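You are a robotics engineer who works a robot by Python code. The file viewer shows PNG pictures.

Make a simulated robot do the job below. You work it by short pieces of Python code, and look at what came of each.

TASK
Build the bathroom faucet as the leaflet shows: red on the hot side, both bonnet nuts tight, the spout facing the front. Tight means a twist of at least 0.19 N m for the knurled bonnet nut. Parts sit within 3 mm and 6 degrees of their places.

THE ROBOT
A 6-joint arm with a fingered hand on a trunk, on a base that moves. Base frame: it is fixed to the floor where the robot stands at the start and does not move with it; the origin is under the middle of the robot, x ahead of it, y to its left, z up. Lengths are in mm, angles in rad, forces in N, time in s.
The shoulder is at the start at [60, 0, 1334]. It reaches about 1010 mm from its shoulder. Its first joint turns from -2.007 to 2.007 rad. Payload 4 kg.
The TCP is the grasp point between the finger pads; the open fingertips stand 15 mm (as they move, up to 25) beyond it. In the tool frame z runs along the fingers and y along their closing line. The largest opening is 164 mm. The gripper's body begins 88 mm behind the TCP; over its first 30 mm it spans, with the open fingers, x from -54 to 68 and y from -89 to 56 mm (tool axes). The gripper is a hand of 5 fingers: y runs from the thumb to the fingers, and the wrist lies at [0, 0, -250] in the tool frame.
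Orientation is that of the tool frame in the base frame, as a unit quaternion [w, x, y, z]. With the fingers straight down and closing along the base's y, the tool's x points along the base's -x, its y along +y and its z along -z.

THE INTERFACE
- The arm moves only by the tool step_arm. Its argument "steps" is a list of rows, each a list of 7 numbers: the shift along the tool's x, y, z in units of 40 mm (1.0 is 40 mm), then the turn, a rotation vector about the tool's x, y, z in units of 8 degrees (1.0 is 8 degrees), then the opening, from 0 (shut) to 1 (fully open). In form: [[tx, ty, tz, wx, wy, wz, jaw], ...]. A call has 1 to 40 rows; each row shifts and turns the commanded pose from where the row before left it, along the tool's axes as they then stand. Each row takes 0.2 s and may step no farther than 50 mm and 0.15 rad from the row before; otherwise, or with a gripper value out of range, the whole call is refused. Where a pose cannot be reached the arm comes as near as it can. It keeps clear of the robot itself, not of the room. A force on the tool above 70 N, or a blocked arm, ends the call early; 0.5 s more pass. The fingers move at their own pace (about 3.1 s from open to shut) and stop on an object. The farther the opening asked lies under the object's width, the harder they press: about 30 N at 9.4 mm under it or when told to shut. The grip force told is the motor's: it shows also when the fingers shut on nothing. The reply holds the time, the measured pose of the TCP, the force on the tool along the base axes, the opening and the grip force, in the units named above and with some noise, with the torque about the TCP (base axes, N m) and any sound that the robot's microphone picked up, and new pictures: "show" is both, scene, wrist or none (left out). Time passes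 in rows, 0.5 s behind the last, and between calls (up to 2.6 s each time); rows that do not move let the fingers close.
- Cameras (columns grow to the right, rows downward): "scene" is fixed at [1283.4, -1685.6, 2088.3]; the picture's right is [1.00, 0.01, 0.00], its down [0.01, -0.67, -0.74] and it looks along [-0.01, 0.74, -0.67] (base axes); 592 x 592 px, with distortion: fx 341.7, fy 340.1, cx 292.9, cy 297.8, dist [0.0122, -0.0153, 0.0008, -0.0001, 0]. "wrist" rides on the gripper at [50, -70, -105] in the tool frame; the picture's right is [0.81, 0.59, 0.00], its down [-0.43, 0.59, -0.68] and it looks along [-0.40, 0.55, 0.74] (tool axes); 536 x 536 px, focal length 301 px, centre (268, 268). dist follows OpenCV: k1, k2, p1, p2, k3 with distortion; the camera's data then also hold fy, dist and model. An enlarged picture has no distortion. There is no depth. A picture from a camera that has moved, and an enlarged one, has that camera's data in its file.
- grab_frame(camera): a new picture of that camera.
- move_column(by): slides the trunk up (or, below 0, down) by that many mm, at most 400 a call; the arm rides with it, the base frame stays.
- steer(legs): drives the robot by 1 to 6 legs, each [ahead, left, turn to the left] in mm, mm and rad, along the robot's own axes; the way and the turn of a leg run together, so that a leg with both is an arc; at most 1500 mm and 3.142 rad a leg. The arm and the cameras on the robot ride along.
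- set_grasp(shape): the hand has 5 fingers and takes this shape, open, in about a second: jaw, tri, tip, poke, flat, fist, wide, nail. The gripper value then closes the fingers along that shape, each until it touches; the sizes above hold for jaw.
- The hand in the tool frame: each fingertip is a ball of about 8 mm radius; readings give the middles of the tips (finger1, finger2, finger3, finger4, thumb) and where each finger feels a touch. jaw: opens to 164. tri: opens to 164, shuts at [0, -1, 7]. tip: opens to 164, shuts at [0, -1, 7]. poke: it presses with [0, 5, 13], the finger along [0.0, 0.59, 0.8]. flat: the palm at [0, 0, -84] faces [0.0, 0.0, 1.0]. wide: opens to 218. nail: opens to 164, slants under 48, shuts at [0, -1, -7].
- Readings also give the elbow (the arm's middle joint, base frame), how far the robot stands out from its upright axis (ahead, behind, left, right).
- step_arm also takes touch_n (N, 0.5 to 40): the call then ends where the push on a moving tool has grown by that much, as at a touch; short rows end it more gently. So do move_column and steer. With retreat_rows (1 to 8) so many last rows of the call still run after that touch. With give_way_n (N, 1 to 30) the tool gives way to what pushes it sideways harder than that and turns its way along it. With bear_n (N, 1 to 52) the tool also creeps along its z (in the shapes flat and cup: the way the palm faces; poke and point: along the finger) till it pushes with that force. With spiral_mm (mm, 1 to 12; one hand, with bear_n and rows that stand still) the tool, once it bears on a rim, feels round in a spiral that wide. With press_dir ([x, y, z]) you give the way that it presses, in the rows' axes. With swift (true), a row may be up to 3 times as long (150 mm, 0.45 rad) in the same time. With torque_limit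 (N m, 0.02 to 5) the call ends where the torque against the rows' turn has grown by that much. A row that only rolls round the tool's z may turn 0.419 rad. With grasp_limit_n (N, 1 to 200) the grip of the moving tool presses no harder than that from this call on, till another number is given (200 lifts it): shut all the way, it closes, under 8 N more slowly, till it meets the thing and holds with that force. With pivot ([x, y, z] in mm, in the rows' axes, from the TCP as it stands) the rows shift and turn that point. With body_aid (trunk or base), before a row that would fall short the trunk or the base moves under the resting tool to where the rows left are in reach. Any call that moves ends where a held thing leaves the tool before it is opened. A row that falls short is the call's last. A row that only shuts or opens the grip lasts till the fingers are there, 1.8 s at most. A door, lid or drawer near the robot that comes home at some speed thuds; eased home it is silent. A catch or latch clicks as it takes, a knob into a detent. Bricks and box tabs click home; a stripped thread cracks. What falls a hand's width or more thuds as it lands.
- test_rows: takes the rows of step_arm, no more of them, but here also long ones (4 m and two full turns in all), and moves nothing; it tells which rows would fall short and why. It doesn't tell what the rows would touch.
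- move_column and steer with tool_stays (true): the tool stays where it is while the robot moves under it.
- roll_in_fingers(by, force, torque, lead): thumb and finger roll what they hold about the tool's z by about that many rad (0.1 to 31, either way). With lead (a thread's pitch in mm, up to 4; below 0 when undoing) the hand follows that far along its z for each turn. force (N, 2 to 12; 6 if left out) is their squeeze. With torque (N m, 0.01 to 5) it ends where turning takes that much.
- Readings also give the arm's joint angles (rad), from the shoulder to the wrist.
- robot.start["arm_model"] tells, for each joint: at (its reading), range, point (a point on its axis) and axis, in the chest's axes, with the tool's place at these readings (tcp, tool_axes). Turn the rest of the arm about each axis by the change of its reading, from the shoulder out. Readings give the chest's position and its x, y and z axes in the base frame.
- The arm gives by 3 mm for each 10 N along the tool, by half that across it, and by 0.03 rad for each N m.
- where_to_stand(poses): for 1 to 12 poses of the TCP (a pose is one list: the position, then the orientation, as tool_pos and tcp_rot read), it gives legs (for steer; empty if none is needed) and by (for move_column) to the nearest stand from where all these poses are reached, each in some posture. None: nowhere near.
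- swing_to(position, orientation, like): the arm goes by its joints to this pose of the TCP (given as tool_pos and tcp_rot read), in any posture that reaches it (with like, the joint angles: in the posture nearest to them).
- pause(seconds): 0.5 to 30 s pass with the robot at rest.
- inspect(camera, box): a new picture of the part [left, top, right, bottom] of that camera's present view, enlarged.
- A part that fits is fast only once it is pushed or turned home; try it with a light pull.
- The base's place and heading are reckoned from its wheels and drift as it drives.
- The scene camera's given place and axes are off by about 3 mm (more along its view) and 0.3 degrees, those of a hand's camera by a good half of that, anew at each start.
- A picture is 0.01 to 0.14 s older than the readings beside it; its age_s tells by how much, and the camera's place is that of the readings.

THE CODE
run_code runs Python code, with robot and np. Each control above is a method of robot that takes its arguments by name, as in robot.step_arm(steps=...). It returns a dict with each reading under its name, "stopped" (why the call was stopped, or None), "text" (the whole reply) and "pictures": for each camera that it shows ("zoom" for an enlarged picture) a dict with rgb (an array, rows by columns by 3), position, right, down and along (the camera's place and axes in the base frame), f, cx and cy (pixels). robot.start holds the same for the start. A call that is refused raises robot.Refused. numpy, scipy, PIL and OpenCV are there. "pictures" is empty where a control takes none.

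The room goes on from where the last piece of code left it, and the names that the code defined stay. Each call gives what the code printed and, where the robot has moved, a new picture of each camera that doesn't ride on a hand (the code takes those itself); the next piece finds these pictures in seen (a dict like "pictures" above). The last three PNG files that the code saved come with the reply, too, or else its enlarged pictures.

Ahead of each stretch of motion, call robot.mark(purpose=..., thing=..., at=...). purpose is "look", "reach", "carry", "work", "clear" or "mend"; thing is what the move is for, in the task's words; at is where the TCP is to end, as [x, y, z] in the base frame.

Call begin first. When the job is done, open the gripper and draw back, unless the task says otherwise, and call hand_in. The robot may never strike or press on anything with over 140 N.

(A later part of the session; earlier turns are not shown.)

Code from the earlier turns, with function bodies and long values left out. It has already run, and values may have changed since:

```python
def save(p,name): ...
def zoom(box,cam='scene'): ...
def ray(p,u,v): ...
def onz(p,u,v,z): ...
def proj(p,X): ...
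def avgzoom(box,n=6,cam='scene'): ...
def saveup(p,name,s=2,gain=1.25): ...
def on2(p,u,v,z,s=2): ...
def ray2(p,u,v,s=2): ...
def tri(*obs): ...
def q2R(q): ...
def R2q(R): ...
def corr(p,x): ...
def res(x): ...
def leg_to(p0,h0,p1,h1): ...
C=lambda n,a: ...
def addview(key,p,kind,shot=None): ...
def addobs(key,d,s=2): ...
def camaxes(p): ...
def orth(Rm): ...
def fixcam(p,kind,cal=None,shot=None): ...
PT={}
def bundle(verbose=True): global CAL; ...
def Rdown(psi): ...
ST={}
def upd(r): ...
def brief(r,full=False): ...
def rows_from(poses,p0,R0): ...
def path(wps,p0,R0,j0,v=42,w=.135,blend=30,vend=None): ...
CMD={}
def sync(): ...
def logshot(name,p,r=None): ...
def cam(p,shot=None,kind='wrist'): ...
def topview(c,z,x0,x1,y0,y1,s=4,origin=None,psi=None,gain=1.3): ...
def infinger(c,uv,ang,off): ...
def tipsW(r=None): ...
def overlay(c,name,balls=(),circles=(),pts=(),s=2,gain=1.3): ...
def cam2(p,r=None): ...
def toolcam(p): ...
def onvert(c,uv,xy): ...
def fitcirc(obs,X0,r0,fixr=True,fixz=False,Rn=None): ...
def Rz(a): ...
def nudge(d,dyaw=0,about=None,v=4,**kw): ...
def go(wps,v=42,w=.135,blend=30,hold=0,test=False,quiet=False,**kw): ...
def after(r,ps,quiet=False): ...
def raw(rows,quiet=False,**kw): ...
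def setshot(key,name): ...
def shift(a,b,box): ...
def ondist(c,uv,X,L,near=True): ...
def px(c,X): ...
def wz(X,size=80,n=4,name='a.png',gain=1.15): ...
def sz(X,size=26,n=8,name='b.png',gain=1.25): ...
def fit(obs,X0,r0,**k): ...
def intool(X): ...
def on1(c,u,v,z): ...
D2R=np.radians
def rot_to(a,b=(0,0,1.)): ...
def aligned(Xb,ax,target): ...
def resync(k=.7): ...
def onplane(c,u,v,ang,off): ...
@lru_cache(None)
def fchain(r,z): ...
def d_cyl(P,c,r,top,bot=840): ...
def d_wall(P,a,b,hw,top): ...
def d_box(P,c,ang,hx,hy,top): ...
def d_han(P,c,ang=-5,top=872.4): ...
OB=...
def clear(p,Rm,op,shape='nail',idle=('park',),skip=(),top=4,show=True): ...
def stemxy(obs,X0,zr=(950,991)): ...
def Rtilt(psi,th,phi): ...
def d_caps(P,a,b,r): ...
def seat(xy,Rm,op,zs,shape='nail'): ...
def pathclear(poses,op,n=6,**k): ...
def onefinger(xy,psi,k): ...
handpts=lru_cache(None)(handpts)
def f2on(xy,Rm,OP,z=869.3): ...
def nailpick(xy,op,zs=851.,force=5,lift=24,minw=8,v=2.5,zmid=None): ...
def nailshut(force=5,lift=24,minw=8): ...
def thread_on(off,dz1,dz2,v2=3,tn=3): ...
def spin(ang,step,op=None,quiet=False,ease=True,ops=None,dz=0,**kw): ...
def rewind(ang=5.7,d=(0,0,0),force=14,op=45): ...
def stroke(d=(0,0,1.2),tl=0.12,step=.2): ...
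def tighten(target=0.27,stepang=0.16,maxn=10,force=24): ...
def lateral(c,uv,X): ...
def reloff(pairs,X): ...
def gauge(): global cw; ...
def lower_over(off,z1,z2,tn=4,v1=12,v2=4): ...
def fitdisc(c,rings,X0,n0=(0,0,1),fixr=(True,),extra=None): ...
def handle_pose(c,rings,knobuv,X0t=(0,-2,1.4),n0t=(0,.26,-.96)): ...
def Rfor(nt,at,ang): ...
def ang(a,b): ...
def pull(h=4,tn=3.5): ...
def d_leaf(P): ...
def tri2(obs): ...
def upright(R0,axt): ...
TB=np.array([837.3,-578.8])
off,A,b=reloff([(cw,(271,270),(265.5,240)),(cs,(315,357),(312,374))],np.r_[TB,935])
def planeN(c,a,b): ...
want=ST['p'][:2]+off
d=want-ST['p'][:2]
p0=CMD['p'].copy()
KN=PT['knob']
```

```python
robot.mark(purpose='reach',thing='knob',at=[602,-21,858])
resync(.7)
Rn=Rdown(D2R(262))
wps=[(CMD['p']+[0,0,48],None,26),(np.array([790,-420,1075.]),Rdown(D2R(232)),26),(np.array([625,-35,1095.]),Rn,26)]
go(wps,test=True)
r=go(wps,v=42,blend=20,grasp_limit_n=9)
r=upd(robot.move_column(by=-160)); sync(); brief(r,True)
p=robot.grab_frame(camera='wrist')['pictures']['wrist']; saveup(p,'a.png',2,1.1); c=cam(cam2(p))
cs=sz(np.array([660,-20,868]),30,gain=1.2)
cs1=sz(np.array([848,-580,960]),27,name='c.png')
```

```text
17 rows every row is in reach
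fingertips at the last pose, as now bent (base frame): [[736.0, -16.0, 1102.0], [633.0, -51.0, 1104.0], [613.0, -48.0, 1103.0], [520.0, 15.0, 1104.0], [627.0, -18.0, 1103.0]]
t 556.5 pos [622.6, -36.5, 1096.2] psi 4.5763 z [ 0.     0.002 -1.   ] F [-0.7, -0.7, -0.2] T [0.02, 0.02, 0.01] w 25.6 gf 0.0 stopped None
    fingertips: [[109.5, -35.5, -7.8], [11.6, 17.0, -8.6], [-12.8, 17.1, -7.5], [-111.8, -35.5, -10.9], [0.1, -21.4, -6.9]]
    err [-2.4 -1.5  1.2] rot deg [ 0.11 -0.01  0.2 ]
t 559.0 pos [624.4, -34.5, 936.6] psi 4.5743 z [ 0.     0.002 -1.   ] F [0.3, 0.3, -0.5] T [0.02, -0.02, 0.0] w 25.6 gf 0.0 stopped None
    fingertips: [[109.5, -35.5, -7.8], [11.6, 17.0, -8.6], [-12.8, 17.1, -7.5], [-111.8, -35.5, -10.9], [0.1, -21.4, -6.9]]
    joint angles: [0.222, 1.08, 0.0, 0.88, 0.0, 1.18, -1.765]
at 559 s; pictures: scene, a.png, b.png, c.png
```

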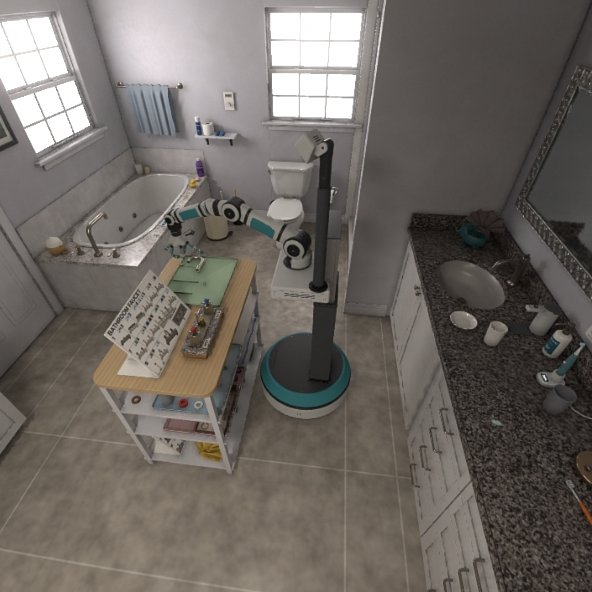

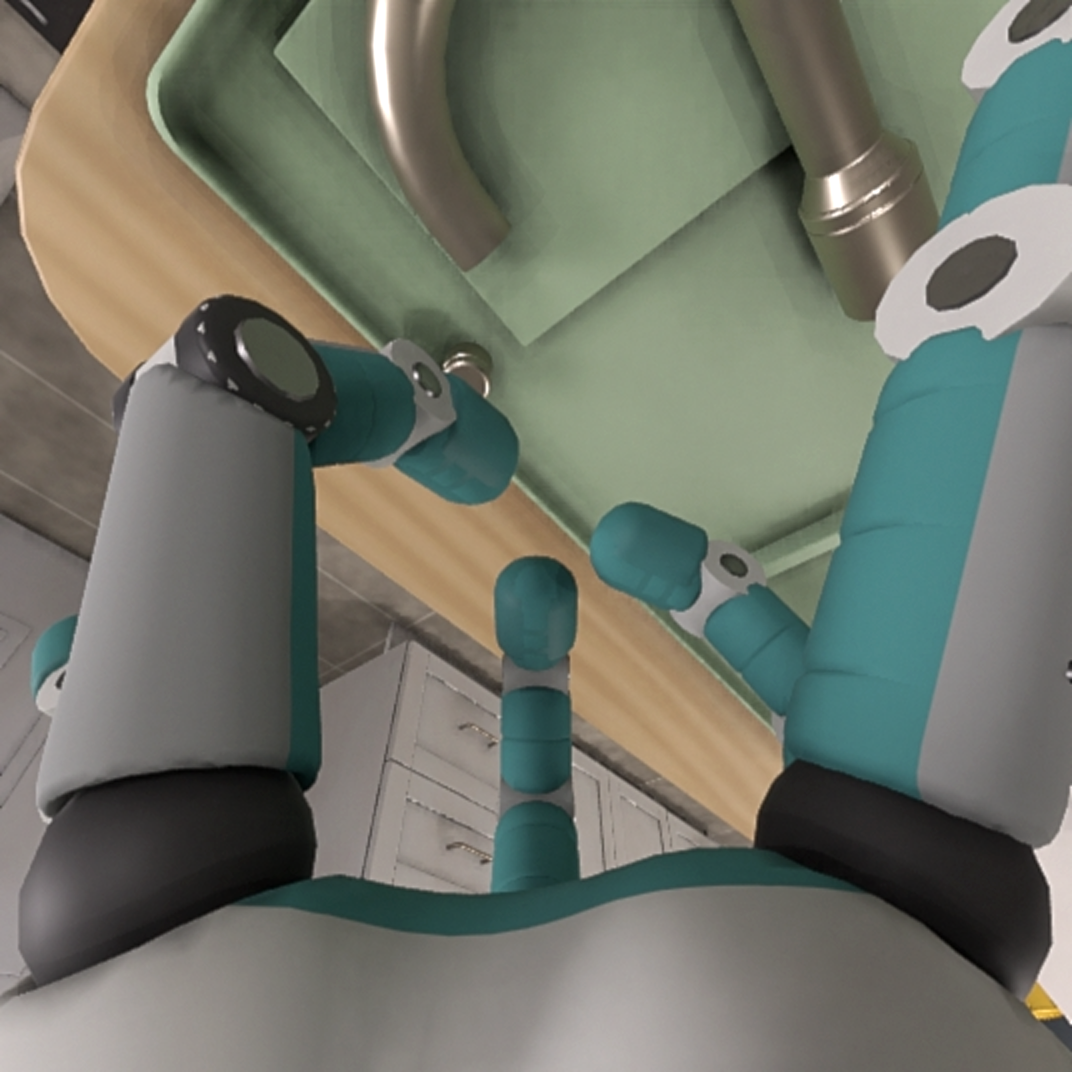

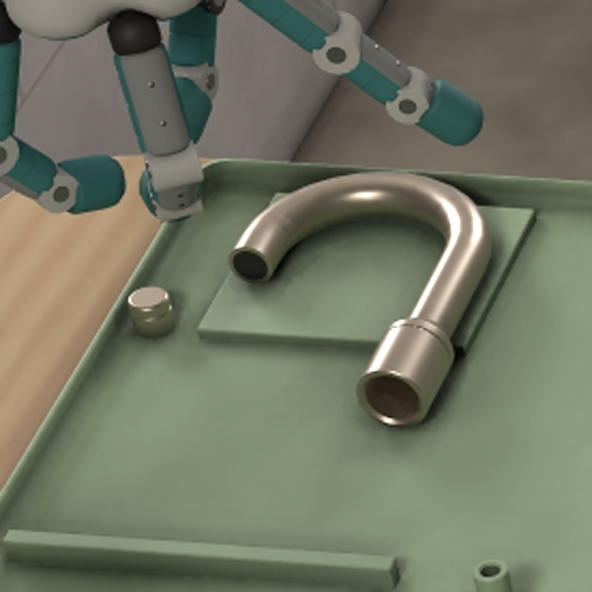

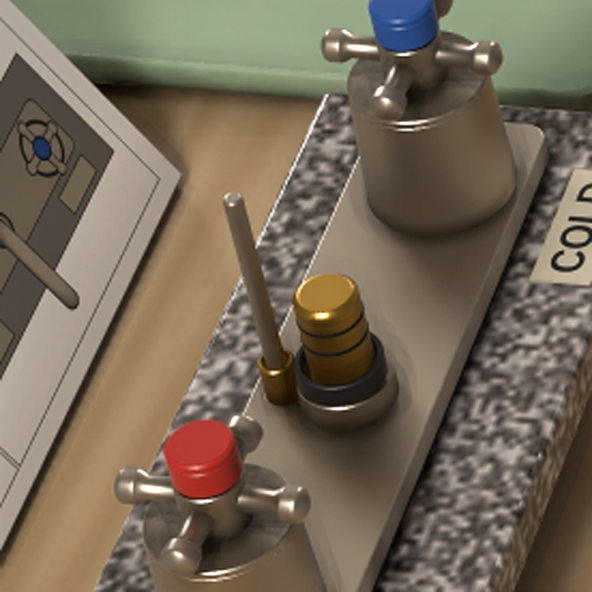

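```python
h=lambda u,v:(u/2,v/2)
cw=wz(KN,90,gain=1.3)
print('knob',tri2([(c,h(463,382)),(cs,(148,296))]))
print('pad corner',tri2([(c,h(527,345)),(cs,(198,329))]),'far corner',onz(c,*h(275,48),860))
print('outlet',tri2([(c,h(489,249)),(cs,(249,264))]))
print('rim inner',[onz(c,*h(*q),863.7).round(1) for q in [(190,150),(360,312),(590,535)]],'outer',[onz(c,*h(*q),863).round(1) for q in [(185,160),(355,328),(585,550)]])
print('scene rim',[onz(cs,*q,863.7).round(1) for q in [(190,190),(100,330),(10,487)]])
print('pad',[onz(cs,*q,860).round(1) for q in [(198,329),(275,194),(534,211),(466,346)]])
print('rod top',onz(cs1,234,199,998))
```

```text
knob (array([603.48 , -23.252, 870.057]), [array([-0.3,  0.5]), array([0.9, 0.3])])
pad corner (array([623.264, -31.61 , 860.386]), [array([-0.3,  0.4]), array([0.7, 0.2])]) far corner [632.416  61.459 860.   ]
outlet (array([638.391,  -2.042, 870.769]), [array([-0.3,  0.5]), array([0.8, 0.1])])
rim inner [array([599.9,  65.4, 863.7]), array([596.1,  11.5, 863.7]), array([ 586.7, -104.6,  863.7])] outer [array([596.5,  65.4, 863. ]), array([590.5,   9.7, 863. ]), array([ 579.4, -110.1,  863. ])]
scene rim [array([597.6,  58.9, 863.7]), array([586.4, -37.2, 863.7]), array([ 578.8, -137.5,  863.7])]
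pad [array([622.7, -31. , 860. ]), array([630.9,  61.8, 860. ]), array([739. ,  51.3, 860. ]), array([730.9, -40.8, 860. ])]
rod top [ 836.105 -576.73   998.   ]
at 559 s; pictures: a.png
```

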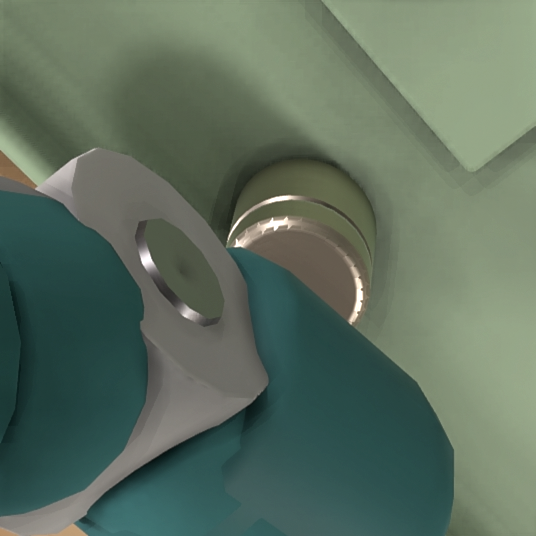

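```python
zc=870.8
print([onz(cs,*q,zc).round(1) for q in [(391,398),(432,318),(468,250),(455,208),(385,191),(300,213),(249,264)]])
SPA=D2R(84.6); su=np.array([np.cos(SPA),np.sin(SPA),0]); sv=np.array([-np.sin(SPA),np.cos(SPA),0])   # up the riser; toward the outlet
S0=np.array([713.3,-85,zc]); RA=41.3; HA=92.
def spout_pts(S0,su,sv,RA=RA,HA=HA,Hout=76):
    P=[(S0+su*t,9.3) for t in np.linspace(40,HA,8)]+[(S0+su*(HA+RA*np.sin(a))+sv*(RA-RA*np.cos(a)),9.3) for a in np.linspace(0,np.pi,30)]+[(S0+su*t+sv*2*RA,9.3) for t in np.linspace(Hout+7,HA,3)]+[(S0+su*t,16.3) for t in np.linspace(10,32,5)]
    return np.array([p for p,_ in P]),np.array([r for _,r in P])
SPP,SPR=spout_pts(S0,su,sv)
OB['spout']=lambda P:(np.linalg.norm(P[:,None]-SPP[None],axis=2)-SPR).min(1)
OB['pad']=lambda P:d_box(P,np.array([681.,10.3]),D2R(-5.2),54.3,46.5,860.4)
OB['rim-x']=lambda P:d_wall(P,(597.5,80),(561,-347),2.8,863.7)
OB['rail2']=lambda P:d_wall(P,(732,-182),(588,-169),3,865)
KN=np.array([603.4,-23.,870.])
res2=[]
for psi in list(range(170,216,6))+list(range(0,66,6)):
    c0=clear([*KN[:2],868.5],Rdown(D2R(psi)),10,skip=('floor',),top=1)[0]
    if c0[0]<1.5: continue
    for e_ in [(625,-70),(632,-72),(640,-75),(630,-62),(622,-80),(640,-85)]:
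        for dp in range(-30,31,10):
            c1=clear([*e_,858],Rdown(D2R(psi+dp)),26,skip=('floor',),top=1)[0]
            if c1[0]<2: continue
            w=pathclear([(np.r_[KN[:2],868.5],Rdown(D2R(psi))),(np.array([606,-47,868.5]),Rdown(D2R(psi+dp*.4))),(np.r_[e_,868.5],Rdown(D2R(psi+dp)))],10,n=4,skip=('floor',))
            res2.append((min(c1[0],min(w)[0]),psi,dp,e_,c1,w))
res2.sort(key=lambda t:-t[0])
for t in res2[:14]: print(t)
```

```text
[array([714.2, -89.2, 870.8]), array([718.7, -37.1, 870.8]), array([723.1,   8.7, 870.8]), array([711.7,  37.6, 870.8]), array([680.8,  49.1, 870.8]), array([650. ,  33.3, 870.8]), array([638.1,  -2. , 870.8])]
(4.5, 48, 30, (625, -70), (5.1, 'pad', 'f3-m'), [(4.5, 'rim-x', 'th-d', 0.0), (8.1, 'rim-x', 'th-d', 0.0)])
(4.5, 48, 30, (632, -72), (5.4, 'pad', 'f2-m'), [(4.5, 'rim-x', 'th-d', 0.0), (8.1, 'rim-x', 'th-d', 0.0)])
(4.5, 48, 20, (622, -80), (8.9, 'pad', 'f2-m'), [(4.5, 'rim-x', 'th-d', 0.0), (7.5, 'rim-x', 'th-d', 0.0)])
(4.5, 48, 30, (622, -80), (8.0, 'rim-x', 'f2-m'), [(4.5, 'rim-x', 'th-d', 0.0), (8.1, 'rim-x', 'th-d', 0.0)])
(4.5, 48, 20, (640, -85), (8.0, 'pad', 'f2-m'), [(4.5, 'rim-x', 'th-d', 0.0), (7.5, 'rim-x', 'th-d', 0.0)])
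(4.5, 48, 30, (640, -85), (10.2, 'pad', 'f2-m'), [(4.5, 'rim-x', 'th-d', 0.0), (8.1, 'rim-x', 'th-d', 0.0)])
(4.3, 48, 20, (625, -70), (4.3, 'pad', 'f2-d'), [(4.5, 'rim-x', 'th-d', 0.0), (7.5, 'rim-x', 'th-d', 0.0)])
(4.2, 42, 30, (625, -70), (5.8, 'pad', 'f2-d'), [(4.2, 'rim-x', 'th-d', 0.0), (7.2, 'rim-x', 'th-d', 0.0)])
(4.2, 42, 20, (622, -80), (4.6, 'rail2', 'f4-d'), [(4.2, 'rim-x', 'th-d', 0.0), (6.8, 'rim-x', 'th-d', 0.0)])
(4.2, 42, 30, (622, -80), (11.0, 'pad', 'f2-m'), [(4.2, 'rim-x', 'th-d', 0.0), (7.2, 'rim-x', 'th-d', 0.0)])
(4.2, 42, 30, (640, -85), (8.8, 'pad', 'f2-m'), [(4.2, 'rim-x', 'th-d', 0.0), (7.2, 'rim-x', 'th-d', 0.0)])
(4.0, 36, 30, (622, -80), (7.9, 'pad', 'f2-m'), [(4.0, 'rim-x', 'th-d', 0.0), (6.5, 'rim-x', 'th-d', 0.0)])
(4.0, 36, 30, (640, -85), (7.5, 'rail2', 'f4-d'), [(4.0, 'rim-x', 'th-d', 0.0), (6.5, 'rim-x', 'th-d', 0.0)])
(4.0, 48, 30, (640, -75), (4.0, 'pad', 'f2-m'), [(4.5, 'rim-x', 'th-d', 0.0), (8.1, 'rim-x', 'th-d', 0.0)])
at 559 s; pictures: none, as the robot has not moved
```

```python
import inspect as _i
print(ST); print(CMD)
r=robot.grab_frame(camera='wrist')
from PIL import Image
Image.fromarray(r['pictures']['wrist']['rgb']).resize((1072,1072),Image.LANCZOS).save('w0.png')
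```

```text
{'r': {'stopped': None, 'text': 't: 559.0\ntool_pos: [624.4, -34.5, 936.6]\ntcp_rot: [-0.001, 0.998, -0.069, 0.0]\nwrist_force: [0.3, 0.3, -0.5]\nwrist_torque: [0.02, -0.02, 0.0]\ngrip_width: 25.6\nfinger_force: 0.0\nshape: nail\nfingertips: [[109.5, -35.5, -7.8], [11.6, 17.0, -8.6], [-12.8, 17.1, -7.5], [-111.8, -35.5, -10.9], [0.1, -21.4, -6.9]]\njoint angles: [0.222, 1.08, 0.0, 0.88, 0.0, 1.18, -1.765]\nelbow: [997.3, -162.2, 1306.6]\ntrunk travel left (down, up): [-702.0, 288.0]\nrobot x, y, heading: [1364.7, -276.2, 3.03]\nstands out: [888.0, 310.0, 309.0, 308.0]\nchest position: [1362.3, -274.1, 1173.8]\nchest axes: [[-0.9941, 0.1082, -0.0023], [-0.1082, -0.9941, -0.0002], [-0.0023, 0.0001, 1.0]]', 't': 559.0, 'tool_pos': [624.4, -34.5, 936.6], 'tcp_rot': [-0.001, 0.998, -0.069, 0.0], 'wrist_force': [0.3, 0.3, -0.5], 'wrist_torque': [0.02, -0.02, 0.0], 'grip_width': 25.6, 'finger_force': 0.0, 'shape': 'nail', 'fingertips': [[109.5, -35.5, -7.8], [11.6, 17.0, -8.6], [-12.8, 17.1, -7.5], [-111.8, -35.5, -10.9], [0.1, -21.4, -6.9]], 'joint angles': [0.222, 1.08, 0.0, 0.88, 0.0, 1.18, -1.765], 'elbow': [997.3, -162.2, 1306.6], 'trunk travel left (down, up)': [-702.0, 288.0], 'robot x, y, heading': [1364.7, -276.2, 3.03], 'stands out': [888.0, 310.0, 309.0, 308.0], 'chest position': [1362.3, -274.1, 1173.8], 'chest axes': [[-0.9941, 0.1082, -0.0023], [-0.1082, -0.9941, -0.0002], [-0.0023, 0.0001, 1.0]], 'pictures': {}}, 'p': array([624.4, -34.5, 936.6]), 'R': array([[ 0.99 , -0.138,  0.   ],
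       [-0.138, -0.99 ,  0.002],
       [-0.   , -0.002, -1.   ]]), 'w': 25.6}
{'p': array([624.4, -34.5, 936.6]), 'R': array([[ 0.99 , -0.138,  0.   ],
       [-0.138, -0.99 ,  0.002],
       [-0.   , -0.002, -1.   ]]), 'j': 0.15853658536585366}
at 559 s; pictures: w0.png
```

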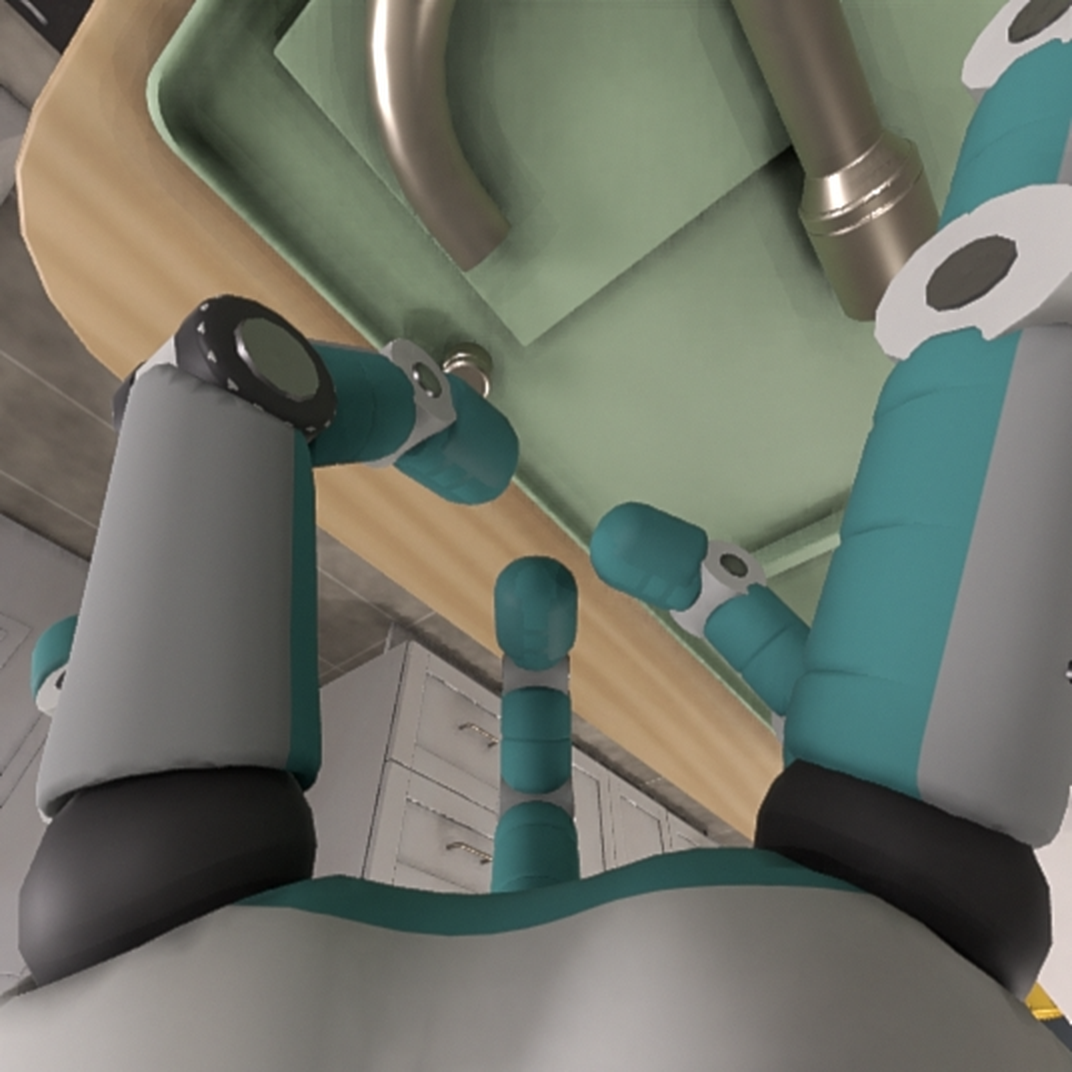

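```python
c=wz(np.array([603.4,-23,865.]),size=70,name='a.png')
c2=sz(np.array([603.4,-23,865.]),size=40,name='b.png')
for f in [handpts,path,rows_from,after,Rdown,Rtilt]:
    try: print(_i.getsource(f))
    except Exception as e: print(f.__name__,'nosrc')
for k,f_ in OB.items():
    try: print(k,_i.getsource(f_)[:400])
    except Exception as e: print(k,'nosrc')
```

```text
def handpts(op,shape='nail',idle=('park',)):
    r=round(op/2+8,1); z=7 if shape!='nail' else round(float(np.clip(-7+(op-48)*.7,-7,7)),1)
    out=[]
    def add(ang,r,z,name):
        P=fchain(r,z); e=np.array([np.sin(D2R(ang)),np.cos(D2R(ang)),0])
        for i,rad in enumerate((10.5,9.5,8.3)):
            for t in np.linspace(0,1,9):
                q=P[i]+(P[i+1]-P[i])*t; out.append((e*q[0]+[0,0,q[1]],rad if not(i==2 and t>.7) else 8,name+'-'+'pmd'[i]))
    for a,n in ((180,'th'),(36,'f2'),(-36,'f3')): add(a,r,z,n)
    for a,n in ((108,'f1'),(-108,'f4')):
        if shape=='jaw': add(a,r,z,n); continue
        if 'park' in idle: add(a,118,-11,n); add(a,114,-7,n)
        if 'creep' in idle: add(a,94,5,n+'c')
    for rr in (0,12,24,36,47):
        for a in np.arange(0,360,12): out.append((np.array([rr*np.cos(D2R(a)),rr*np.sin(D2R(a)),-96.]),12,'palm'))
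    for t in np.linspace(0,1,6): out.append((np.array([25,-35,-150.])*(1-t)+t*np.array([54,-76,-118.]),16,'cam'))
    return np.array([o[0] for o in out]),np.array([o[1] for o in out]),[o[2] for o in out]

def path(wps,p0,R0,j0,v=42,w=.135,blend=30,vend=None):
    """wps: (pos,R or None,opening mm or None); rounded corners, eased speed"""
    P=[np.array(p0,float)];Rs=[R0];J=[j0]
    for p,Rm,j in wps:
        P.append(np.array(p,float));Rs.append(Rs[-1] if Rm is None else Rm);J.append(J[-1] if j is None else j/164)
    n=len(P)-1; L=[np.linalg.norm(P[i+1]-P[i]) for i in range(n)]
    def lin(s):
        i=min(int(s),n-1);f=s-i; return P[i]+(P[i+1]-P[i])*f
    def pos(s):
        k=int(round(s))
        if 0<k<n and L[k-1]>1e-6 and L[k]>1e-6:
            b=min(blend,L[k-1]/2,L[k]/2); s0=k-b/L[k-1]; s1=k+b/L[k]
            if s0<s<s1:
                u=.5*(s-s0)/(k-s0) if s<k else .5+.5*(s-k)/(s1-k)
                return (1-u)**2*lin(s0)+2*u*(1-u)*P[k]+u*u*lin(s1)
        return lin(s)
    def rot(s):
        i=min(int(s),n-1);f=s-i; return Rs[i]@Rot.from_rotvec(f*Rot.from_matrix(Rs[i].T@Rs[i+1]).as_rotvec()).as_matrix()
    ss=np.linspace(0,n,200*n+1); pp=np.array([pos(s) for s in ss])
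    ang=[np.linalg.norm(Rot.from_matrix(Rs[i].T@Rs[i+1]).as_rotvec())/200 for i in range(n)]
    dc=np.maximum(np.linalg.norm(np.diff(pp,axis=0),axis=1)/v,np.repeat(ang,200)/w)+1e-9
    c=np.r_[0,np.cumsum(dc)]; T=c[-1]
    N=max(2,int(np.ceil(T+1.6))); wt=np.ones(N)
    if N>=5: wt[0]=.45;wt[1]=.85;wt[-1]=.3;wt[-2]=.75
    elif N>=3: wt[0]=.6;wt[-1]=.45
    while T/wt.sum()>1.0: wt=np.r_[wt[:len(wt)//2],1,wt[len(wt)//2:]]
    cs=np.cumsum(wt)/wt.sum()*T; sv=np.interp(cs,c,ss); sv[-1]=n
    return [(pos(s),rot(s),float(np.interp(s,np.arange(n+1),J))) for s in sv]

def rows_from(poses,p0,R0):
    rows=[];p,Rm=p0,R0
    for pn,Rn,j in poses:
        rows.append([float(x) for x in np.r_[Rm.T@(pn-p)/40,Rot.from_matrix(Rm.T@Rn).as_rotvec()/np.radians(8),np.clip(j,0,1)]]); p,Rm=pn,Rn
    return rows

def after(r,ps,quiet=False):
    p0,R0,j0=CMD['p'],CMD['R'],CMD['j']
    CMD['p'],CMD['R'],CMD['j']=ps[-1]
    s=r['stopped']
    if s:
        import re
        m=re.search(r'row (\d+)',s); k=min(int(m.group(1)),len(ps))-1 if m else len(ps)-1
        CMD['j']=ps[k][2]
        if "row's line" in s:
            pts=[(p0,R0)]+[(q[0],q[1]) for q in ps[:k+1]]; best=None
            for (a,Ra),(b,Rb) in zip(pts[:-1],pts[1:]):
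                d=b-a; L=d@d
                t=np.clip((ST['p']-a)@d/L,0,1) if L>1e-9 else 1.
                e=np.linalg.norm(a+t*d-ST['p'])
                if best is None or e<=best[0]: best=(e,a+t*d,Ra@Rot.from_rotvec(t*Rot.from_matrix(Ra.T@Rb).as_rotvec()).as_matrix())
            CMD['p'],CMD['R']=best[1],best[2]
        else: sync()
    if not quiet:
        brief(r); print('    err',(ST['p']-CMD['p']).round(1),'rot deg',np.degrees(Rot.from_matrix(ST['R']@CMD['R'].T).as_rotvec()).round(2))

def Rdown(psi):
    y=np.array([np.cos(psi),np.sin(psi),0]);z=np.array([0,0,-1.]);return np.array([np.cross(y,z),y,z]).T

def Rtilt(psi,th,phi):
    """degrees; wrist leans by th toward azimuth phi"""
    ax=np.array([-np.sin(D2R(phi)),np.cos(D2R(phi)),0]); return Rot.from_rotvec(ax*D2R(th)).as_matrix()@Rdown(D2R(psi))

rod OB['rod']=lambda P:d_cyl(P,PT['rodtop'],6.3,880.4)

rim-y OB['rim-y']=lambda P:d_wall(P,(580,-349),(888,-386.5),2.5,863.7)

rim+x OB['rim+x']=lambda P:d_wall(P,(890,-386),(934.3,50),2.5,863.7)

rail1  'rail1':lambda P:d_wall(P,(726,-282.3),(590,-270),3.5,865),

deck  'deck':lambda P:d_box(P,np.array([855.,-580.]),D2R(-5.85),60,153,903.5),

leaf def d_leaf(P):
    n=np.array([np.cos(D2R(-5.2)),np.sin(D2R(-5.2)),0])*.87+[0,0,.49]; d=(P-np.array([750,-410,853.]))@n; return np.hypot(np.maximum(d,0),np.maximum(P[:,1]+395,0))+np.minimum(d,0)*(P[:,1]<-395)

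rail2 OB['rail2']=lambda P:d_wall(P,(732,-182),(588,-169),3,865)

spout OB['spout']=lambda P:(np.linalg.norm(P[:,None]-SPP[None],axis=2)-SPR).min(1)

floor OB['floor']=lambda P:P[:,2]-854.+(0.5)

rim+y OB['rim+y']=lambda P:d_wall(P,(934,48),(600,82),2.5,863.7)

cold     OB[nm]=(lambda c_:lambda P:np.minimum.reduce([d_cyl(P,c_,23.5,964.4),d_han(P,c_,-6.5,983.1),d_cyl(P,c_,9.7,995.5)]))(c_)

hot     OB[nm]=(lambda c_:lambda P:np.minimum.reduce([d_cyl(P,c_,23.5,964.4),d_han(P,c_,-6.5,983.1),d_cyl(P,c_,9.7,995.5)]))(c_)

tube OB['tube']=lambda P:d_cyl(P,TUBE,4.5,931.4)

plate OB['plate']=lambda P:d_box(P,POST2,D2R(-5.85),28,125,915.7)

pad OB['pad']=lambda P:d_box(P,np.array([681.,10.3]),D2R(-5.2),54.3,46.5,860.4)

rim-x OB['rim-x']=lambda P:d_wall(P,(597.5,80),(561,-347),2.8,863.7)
at 559 s; pictures: a.png, b.png
```

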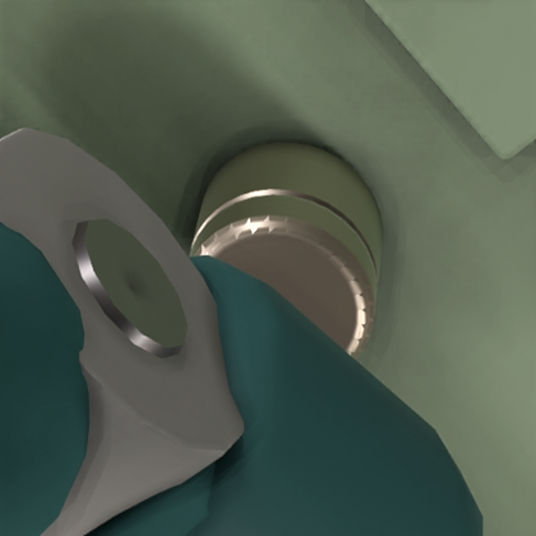

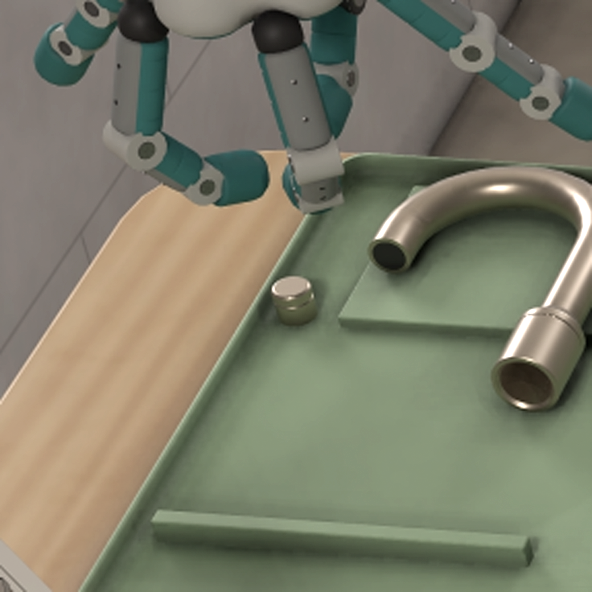

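```python
print(KN)
for psi in list(range(165,226,5))+[42,48,55]:
    print(psi,clear([603.4,-23,868.5],Rdown(D2R(psi)),10,top=4))
print('end')
for xy in [(615,-62),(622,-70),(622,-80),(635,-70),(640,-85)]:
    for psi in (205,215,222,230,238):
        print(xy,psi,clear([xy[0],xy[1],857.5],Rdown(D2R(psi)),26,skip=('floor',),top=3),clear([xy[0],xy[1],857.5],Rdown(D2R(psi)),16,idle=('creep',),skip=('floor',),top=1))
```

```text
[603.4 -23.  870. ]
165 [(3.8, 'rim-x', 'f2-d'), (4.6, 'rim+y', 'f4-d'), (4.7, 'spout', 'f4-d'), (8.7, 'pad', 'th-d')]
170 [(3.8, 'rim-x', 'f2-d'), (4.6, 'rim+y', 'f4-d'), (8.6, 'pad', 'th-d'), (11.1, 'spout', 'f4-d')]
175 [(3.9, 'rim-x', 'f2-d'), (4.7, 'rim+y', 'f4-d'), (8.6, 'pad', 'th-d'), (14.0, 'floor', 'th-d')]
180 [(3.8, 'rim-x', 'f3-d'), (5.3, 'rim+y', 'f4-d'), (8.6, 'pad', 'th-d'), (12.1, 'spout', 'th-m')]
185 [(3.8, 'rim-x', 'f3-d'), (5.9, 'rim+y', 'f4-d'), (8.7, 'pad', 'th-d'), (9.4, 'spout', 'th-m')]
190 [(3.8, 'rim-x', 'f3-d'), (6.2, 'rim+y', 'f4-d'), (6.8, 'spout', 'th-m'), (8.7, 'pad', 'th-d')]
195 [(3.8, 'rim-x', 'f3-d'), (4.3, 'spout', 'th-m'), (6.2, 'rim+y', 'f4-d'), (8.9, 'pad', 'th-d')]
200 [(2.1, 'spout', 'th-m'), (3.8, 'rim-x', 'f3-d'), (5.9, 'rim+y', 'f4-d'), (9.0, 'pad', 'th-d')]
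205 [(0.2, 'spout', 'th-m'), (3.8, 'rim-x', 'f3-d'), (8.3, 'rim+y', 'f4-d'), (9.3, 'pad', 'th-d')]
210 [(-1.3, 'spout', 'th-m'), (3.8, 'rim-x', 'f3-d'), (9.6, 'pad', 'th-d'), (14.0, 'floor', 'th-d')]
215 [(-2.1, 'spout', 'th-m'), (3.8, 'rim-x', 'f3-d'), (9.9, 'pad', 'th-d'), (14.0, 'floor', 'th-d')]
220 [(-6.7, 'spout', 'f1-d'), (3.8, 'rim-x', 'f3-d'), (10.3, 'pad', 'th-d'), (14.0, 'floor', 'th-d')]
225 [(-13.2, 'spout', 'f1-d'), (3.8, 'rim-x', 'f3-d'), (10.7, 'pad', 'th-d'), (14.0, 'floor', 'th-d')]
42 [(4.2, 'rim-x', 'th-d'), (8.7, 'pad', 'f3-d'), (8.9, 'spout', 'f3-m'), (14.0, 'floor', 'th-d')]
48 [(4.5, 'rim-x', 'th-d'), (5.8, 'spout', 'f3-m'), (8.8, 'pad', 'f3-d'), (14.0, 'floor', 'th-d')]
55 [(2.5, 'spout', 'f3-m'), (4.9, 'rim-x', 'th-d'), (9.0, 'pad', 'f3-d'), (14.0, 'floor', 'th-d')]
end
(615, -62) 205 [(-5.2, 'rim-x', 'f3-d'), (6.2, 'pad', 'th-m'), (17.2, 'rim+y', 'f4-d')] [(-3.7, 'rim-x', 'f3-d')]
(615, -62) 215 [(-5.2, 'rim-x', 'f3-d'), (3.1, 'pad', 'th-m'), (25.1, 'spout', 'th-m')] [(-7.5, 'rim-x', 'f4c-d')]
(615, -62) 222 [(-5.1, 'rim-x', 'f3-d'), (2.4, 'pad', 'th-m'), (14.8, 'spout', 'f1-m')] [(-3.7, 'rim-x', 'f3-d')]
(615, -62) 230 [(-4.7, 'rim-x', 'f3-d'), (1.3, 'pad', 'th-d'), (2.0, 'spout', 'f1-m')] [(-3.5, 'rim-x', 'f3-d')]
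(615, -62) 238 [(-11.1, 'spout', 'f1-d'), (-4.5, 'rim-x', 'f3-d'), (0.4, 'pad', 'th-d')] [(-7.2, 'spout', 'f1c-d')]
(622, -70) 205 [(-2.7, 'rim-x', 'f3-d'), (11.8, 'pad', 'th-m'), (12.6, 'rail2', 'f1-d')] [(-1.4, 'rim-x', 'f3-d')]
(622, -70) 215 [(-5.2, 'rim-x', 'f4-d'), (7.1, 'pad', 'th-m'), (28.9, 'rail2', 'f1-d')] [(-8.6, 'rim-x', 'f4c-d')]
(622, -70) 222 [(-2.6, 'rim-x', 'f3-d'), (4.8, 'pad', 'th-m'), (20.6, 'spout', 'f1-m')] [(-5.6, 'rim-x', 'f4c-d')]
(622, -70) 230 [(-2.3, 'rim-x', 'f3-d'), (3.1, 'pad', 'th-m'), (8.3, 'spout', 'f1-m')] [(-1.2, 'rim-x', 'f3-m')]
(622, -70) 238 [(-3.2, 'spout', 'f1-m'), (-1.5, 'rim-x', 'f3-d'), (2.5, 'pad', 'th-m')] [(-7.0, 'spout', 'f1c-m')]
(622, -80) 205 [(-2.5, 'rim-x', 'f3-d'), (3.0, 'rail2', 'f1-d'), (12.8, 'pad', 'f4-d')] [(-1.2, 'rim-x', 'f3-m')]
(622, -80) 215 [(-5.9, 'rim-x', 'f4-d'), (15.2, 'pad', 'th-m'), (19.0, 'rail2', 'f1-d')] [(-7.8, 'rim-x', 'f4c-d')]
(622, -80) 222 [(-2.4, 'rim-x', 'f3-d'), (12.0, 'pad', 'th-m'), (30.1, 'spout', 'f1-m')] [(-6.3, 'rim-x', 'f4c-d')]
(622, -80) 230 [(-1.9, 'rim-x', 'f3-d'), (9.0, 'pad', 'th-m'), (17.9, 'spout', 'f1-m')] [(-1.2, 'rim-x', 'f3-m')]
(622, -80) 238 [(-1.2, 'rim-x', 'f3-d'), (5.7, 'spout', 'f1-m'), (6.8, 'pad', 'th-m')] [(-1.0, 'rim-x', 'f3-m')]
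(635, -70) 205 [(0.7, 'rim-x', 'f3-m'), (1.5, 'pad', 'f4-d'), (3.8, 'spout', 'f4-m')] [(-5.0, 'pad', 'f4c-d')]
(635, -70) 215 [(-2.7, 'rim-x', 'f4-d'), (6.3, 'pad', 'th-m'), (18.0, 'spout', 'f4-m')] [(3.6, 'rim-x', 'f3-m')]
(635, -70) 222 [(-5.6, 'rim-x', 'f4-d'), (4.2, 'pad', 'th-m'), (19.8, 'spout', 'f1-m')] [(-6.1, 'rim-x', 'f4c-d')]
(635, -70) 230 [(1.9, 'rim-x', 'f3-m'), (2.8, 'pad', 'th-m'), (10.1, 'spout', 'f1-m')] [(-7.9, 'rim-x', 'f4c-d')]
(635, -70) 238 [(1.8, 'spout', 'f1-m'), (2.4, 'pad', 'th-m'), (3.5, 'rim-x', 'f3-m')] [(-10.3, 'spout', 'f1c-m')]
(640, -85) 205 [(-3.8, 'spout', 'f4-d'), (-2.8, 'pad', 'f4-d'), (-0.0, 'rail2', 'f1-d')] [(-10.8, 'pad', 'f4c-d')]
(640, -85) 215 [(3.1, 'rim-x', 'f4-d'), (11.2, 'spout', 'th-m'), (13.2, 'pad', 'f4-d')] [(3.4, 'pad', 'f4c-d')]
(640, -85) 222 [(-6.4, 'rim-x', 'f4-d'), (14.8, 'pad', 'th-m'), (15.2, 'spout', 'th-m')] [(0.2, 'rim-x', 'f4c-d')]
(640, -85) 230 [(0.6, 'rim-x', 'f4-d'), (11.7, 'pad', 'th-m'), (20.7, 'spout', 'th-m')] [(-10.8, 'rim-x', 'f4c-d')]
(640, -85) 238 [(8.7, 'rim-x', 'f3-m'), (9.3, 'pad', 'th-m'), (15.1, 'spout', 'f1-m')] [(-5.4, 'rim-x', 'f4c-d')]
at 559 s; pictures: none, as the robot has not moved
```

```python
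res=[]
for x in (625,630,635,640,645,650):
    for y in (-75,-82,-90,-98,-105):
        for psi in range(180,256,6):
            a=clear([x,y,858.5],Rdown(D2R(psi)),26,skip=('floor',),top=1)[0]
            b=clear([x,y,858.5],Rdown(D2R(psi)),16,idle=('creep',),skip=('floor',),top=1)[0]
            res.append((min(a[0],b[0]+6),x,y,psi,a,b))
res.sort(reverse=True)
for q in res[:16]: print(q)
```

```text
(11.1, 640, -105, 252, (14.7, 'spout', 'f1-m'), (5.1, 'rim-x', 'f4c-m'))
(10.6, 635, -105, 252, (11.3, 'rim-x', 'f3-m'), (4.6, 'spout', 'f1c-m'))
(9.0, 635, -105, 246, (9.0, 'rim-x', 'f3-m'), (5.2, 'rim-x', 'f4c-m'))
(8.5, 635, -98, 246, (8.5, 'rim-x', 'f3-m'), (5.6, 'rim-x', 'f4c-m'))
(7.5, 640, -98, 246, (12.8, 'rim-x', 'f3-m'), (1.5, 'rim-x', 'f4c-d'))
(7.2, 645, -98, 252, (12.8, 'spout', 'f1-m'), (1.2, 'spout', 'f1c-m'))
(7.1, 645, -105, 252, (17.4, 'spout', 'f1-m'), (1.1, 'rim-x', 'f4c-d'))
(7.1, 630, -105, 252, (7.1, 'rim-x', 'f3-m'), (4.3, 'spout', 'f1c-m'))
(6.9, 640, -105, 246, (13.4, 'rim-x', 'f3-m'), (0.9, 'rim-x', 'f4c-d'))
(6.5, 635, -98, 240, (6.5, 'rim-x', 'f3-m'), (0.6, 'rim-x', 'f4c-d'))
(6.1, 645, -82, 216, (6.1, 'rim-x', 'f4-d'), (0.4, 'pad', 'f4c-d'))
(6.1, 635, -105, 240, (7.0, 'rim-x', 'f3-m'), (0.1, 'rim-x', 'f4c-d'))
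(6.0, 635, -90, 240, (6.0, 'rim-x', 'f3-m'), (1.3, 'rim-x', 'f4c-d'))
(5.7, 645, -90, 216, (6.7, 'rim-x', 'f4-d'), (-0.3, 'pad', 'f4c-d'))
(5.6, 645, -75, 216, (5.6, 'rim-x', 'f4-d'), (1.1, 'pad', 'f4c-d'))
(5.6, 640, -90, 246, (10.8, 'spout', 'f1-m'), (-0.4, 'spout', 'f1c-m'))
at 559 s; pictures: none, as the robot has not moved
```

```python
R180=Rdown(D2R(180))
print(pathclear([(np.array([603.4,-23,868.5]),R180),(np.array([607,-48,868.5]),Rdown(D2R(188))),(np.array([635,-98,868.5]),Rdown(D2R(246)))],10,n=12))
print(pathclear([(CMD['p'],CMD['R']),(np.array([603.4,-23,898]),R180),(np.array([603.4,-23,880]),R180)],16,n=12))
wps=[(np.array([603.4,-23,898]),R180,12),(np.array([603.4,-23,882]),R180,10)]
go(wps+[(np.array([603.4,-23,868.5]),R180,10),(np.array([607,-48,868.5]),Rdown(D2R(188)),10),(np.array([635,-98,868.5]),Rdown(D2R(246)),10),(np.array([635,-98,856]),None,26)],v=14,w=.14,test=True)
```

```text
[(3.8, 'rim-x', 'f3-d', 0.0), (4.6, 'rim-x', 'f4-d', 0.36)]
[(30.5, 'spout', 'th-d', 1.0), (15.3, 'rim-x', 'f2-d', 1.0)]
24 rows every row is in reach
fingertips at the last pose, as now bent (base frame): [[750.0, -112.0, 864.0], [639.0, -120.0, 864.0], [617.0, -110.0, 863.0], [548.0, -21.0, 867.0], [644.0, -80.0, 863.0]]
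at 559 s; pictures: scene
```

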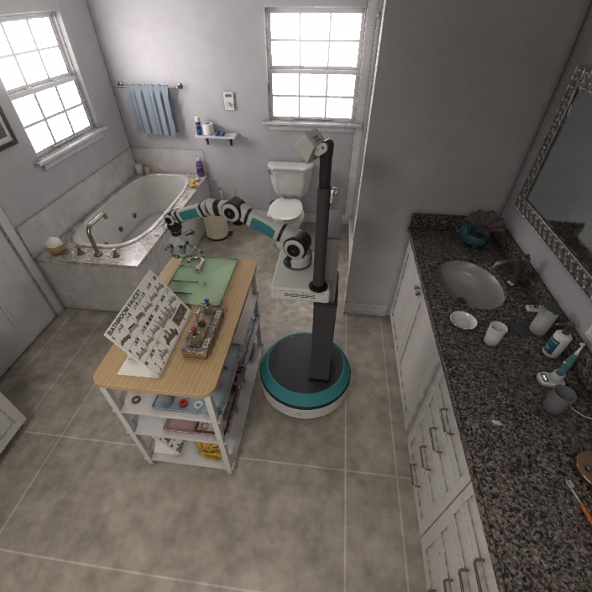

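```python
robot.mark(purpose='reach',thing='knob',at=[603.4,-23,868.5])
r=go([(np.array([603.4,-23,899]),R180,18),(np.array([603.4,-23,884]),R180,18)],v=14,w=.145,blend=6)
c1=wz(np.array([603.4,-23,872.]),size=120,name='a.png')
c2=sz(np.array([603.4,-23,875.]),size=30,name='b.png')
print(proj(c1,np.array([603.4,-23,870.])),proj(c2,np.array([603.4,-23,870.])))
print(tipsW())
```

```text
t 562.5 pos [604.3, -25.2, 883.3] psi 3.1444 z [ 0.003  0.    -1.   ] F [-0.3, 0.1, -0.5] T [0.0, -0.01, -0.04] w 18.0 gf 0.2 stopped None
    fingertips: [[109.5, -35.5, -7.8], [11.4, 14.0, -8.8], [-10.1, 14.3, -6.7], [-112.5, -36.8, -10.3], [-0.2, -16.9, -7.4]]
    err [ 0.9 -2.2 -0.7] rot deg [-0.   -0.16  0.16]
[267.972 256.859] [295.632 306.349]
[[ 640.087 -134.599  891.201]
 [ 590.307  -36.64   892.06 ]
 [ 589.953  -15.141  889.959]
 [ 640.752   87.404  893.704]
 [ 621.178  -24.952  890.748]]
at 563 s; pictures: scene, a.png, b.png
```

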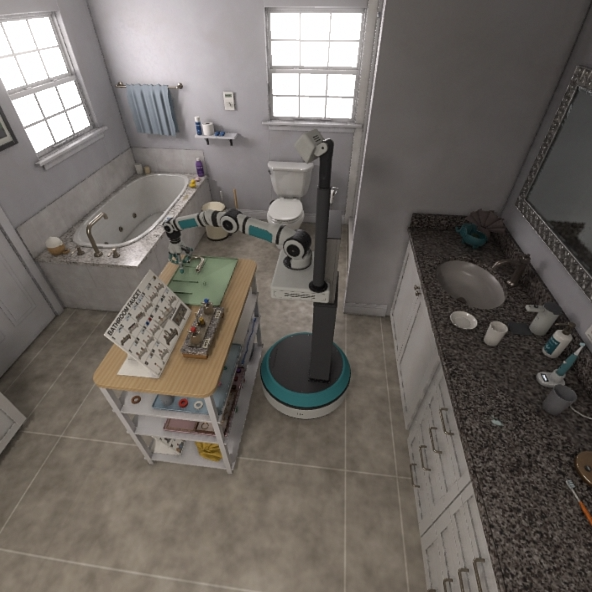

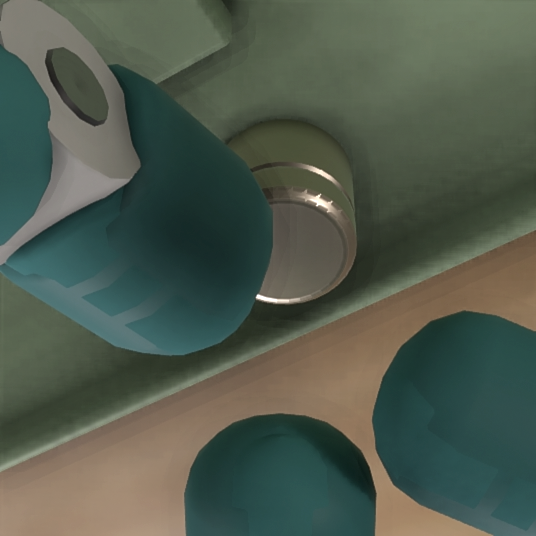

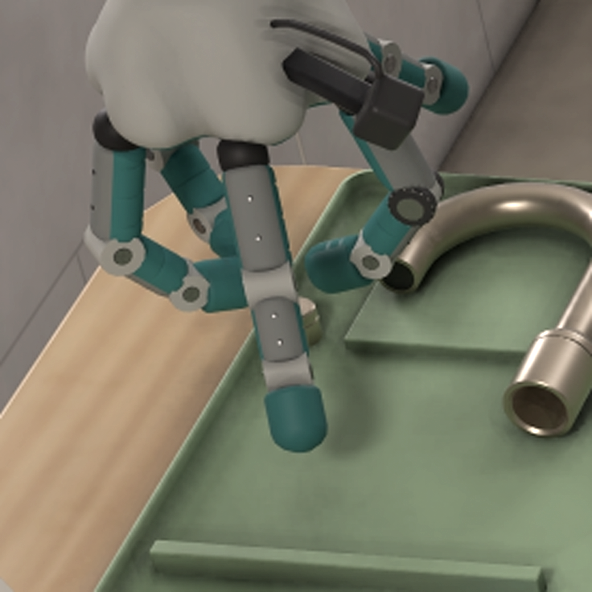

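```python
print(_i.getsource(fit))
im=Image.open('a.png').crop((200,100,400,320)).resize((1000,1100),Image.BICUBIC); im.save('c.png')
print(onz(c1,(290,246),870))
```

```text
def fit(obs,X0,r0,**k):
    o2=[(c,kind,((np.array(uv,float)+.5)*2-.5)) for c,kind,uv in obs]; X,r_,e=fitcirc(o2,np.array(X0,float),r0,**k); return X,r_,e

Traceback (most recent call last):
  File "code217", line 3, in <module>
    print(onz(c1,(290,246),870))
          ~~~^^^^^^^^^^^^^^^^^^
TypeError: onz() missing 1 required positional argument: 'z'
at 563 s; pictures: c.png
```

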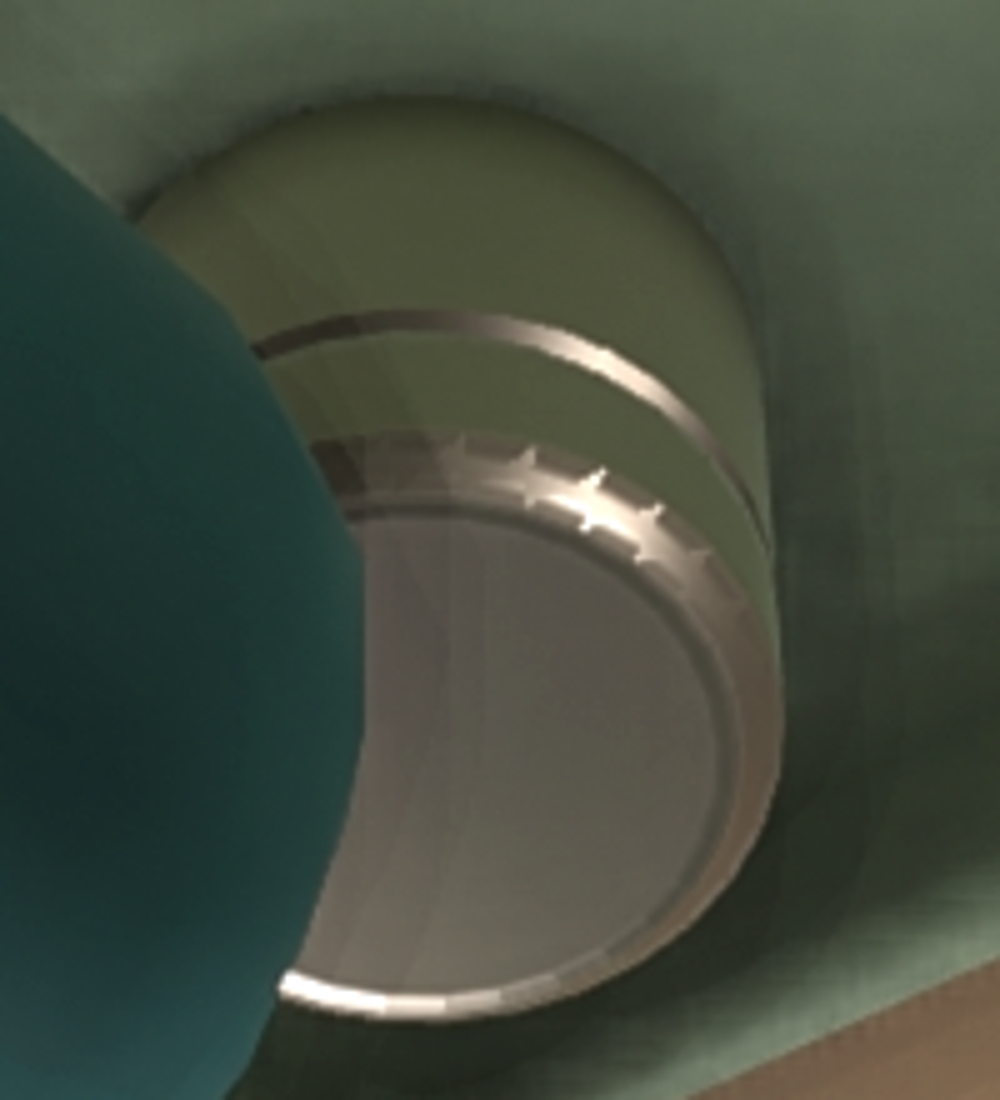

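```python
for z in (868,870,872): print(onz(c1,285,251,z))
pts=[(430,515),(600,560),(700,660),(725,770),(680,890),(560,975),(420,995),(300,975)]
obs=[(c1,'e',(200+x/5,100+y/5)) for x,y in pts]
P=np.array([onz(c1,u,v,870) for _,_,(u,v) in obs])[:,:2]
A=np.c_[2*P,np.ones(len(P))]; s=np.linalg.lstsq(A,(P**2).sum(1),rcond=None)[0]; print(s[:2],np.sqrt(s[2]+s[0]**2+s[1]**2))
print(onz(c1,184+96,414+96,890), tipsW()[2])
```

```text
[601.764 -24.094 868.   ]
[602.951 -24.96  870.   ]
[604.138 -25.826 872.   ]
[602.703 -24.888] 6.447576609271768
[587.437 -13.089 890.   ] [589.953 -15.141 889.959]
at 563 s; pictures: none, as the robot has not moved
```

```python
p0=CMD['p'].copy()
r=go([(p0+[-1.0,0.2,-7],None,10.5),(p0+[-1.0,0.2,-21],None,10.5)],v=3,blend=2,touch_n=2.5)
print(r['text'])
c1=wz(np.array([603,-25,868.]),size=120,name='a.png')
print(tipsW())
```

```text
t 564.7 pos [603.4, -24.0, 865.4] psi 3.1444 z [ 0.003  0.    -1.   ] F [0.1, -0.8, 2.2] T [0.01, 0.01, 0.01] w 11.4 gf 0.1 stopped stopped in row 9: the force on the tool changed by as much as was asked; the commanded pose now lies on the row's line, as far along as the tool got
    fingertips: [[111.5, -36.3, -9.5], [7.7, 12.2, -6.1], [-7.5, 10.5, -7.2], [-112.5, -36.8, -10.3], [0.3, -13.5, -7.0]]
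    touch: [-, -, -, -, [-0.4, -8.6, -2.0]]
    stopped in row 9: the force on the tool changed by as much as was asked; the commanded pose now lies on the row's line, as far along as the tool got
    err [ 1.  -1.2  0. ] rot deg [-0.   -0.16  0.16]
t: 564.7
tool_pos: [603.4, -24.0, 865.4]
tcp_rot: [-0.001, 0.708, -0.706, 0.001]
wrist_force: [0.1, -0.8, 2.2]
wrist_torque: [0.01, 0.01, 0.01]
grip_width: 11.4
finger_force: 0.1
shape: nail
fingertips: [[111.5, -36.3, -9.5], [7.7, 12.2, -6.1], [-7.5, 10.5, -7.2], [-112.5, -36.8, -10.3], [0.3, -13.5, -7.0]]
touch: [-, -, -, -, [-0.4, -8.6, -2.0]]
joint angles: [0.225, 1.318, 0.0, 0.616, 0.0, 1.208, -0.335]
elbow: [976.9, -155.3, 1225.2]
joints allow a turn about the tool's z of: [3.316, -2.618]
trunk travel left (down, up): [-702.0, 288.0]
robot x, y, heading: [1364.8, -276.2, 3.03]
stands out: [851.0, 310.0, 309.0, 308.0]
chest position: [1362.3, -274.1, 1173.7]
chest axes: [[-0.9941, 0.1082, -0.0023], [-0.1082, -0.9941, -0.0002], [-0.0023, 0.0001, 1.0]]
stopped in row 9: the force on the tool changed by as much as was asked; the commanded pose now lies on the row's line, as far along as the tool got
[[ 639.988 -135.397  875.003]
 [ 591.205  -31.735  871.465]
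 [ 592.859  -16.53   872.57 ]
 [ 639.852   88.604  875.804]
 [ 616.881  -24.262  872.438]]
at 565 s; pictures: scene, a.png
```

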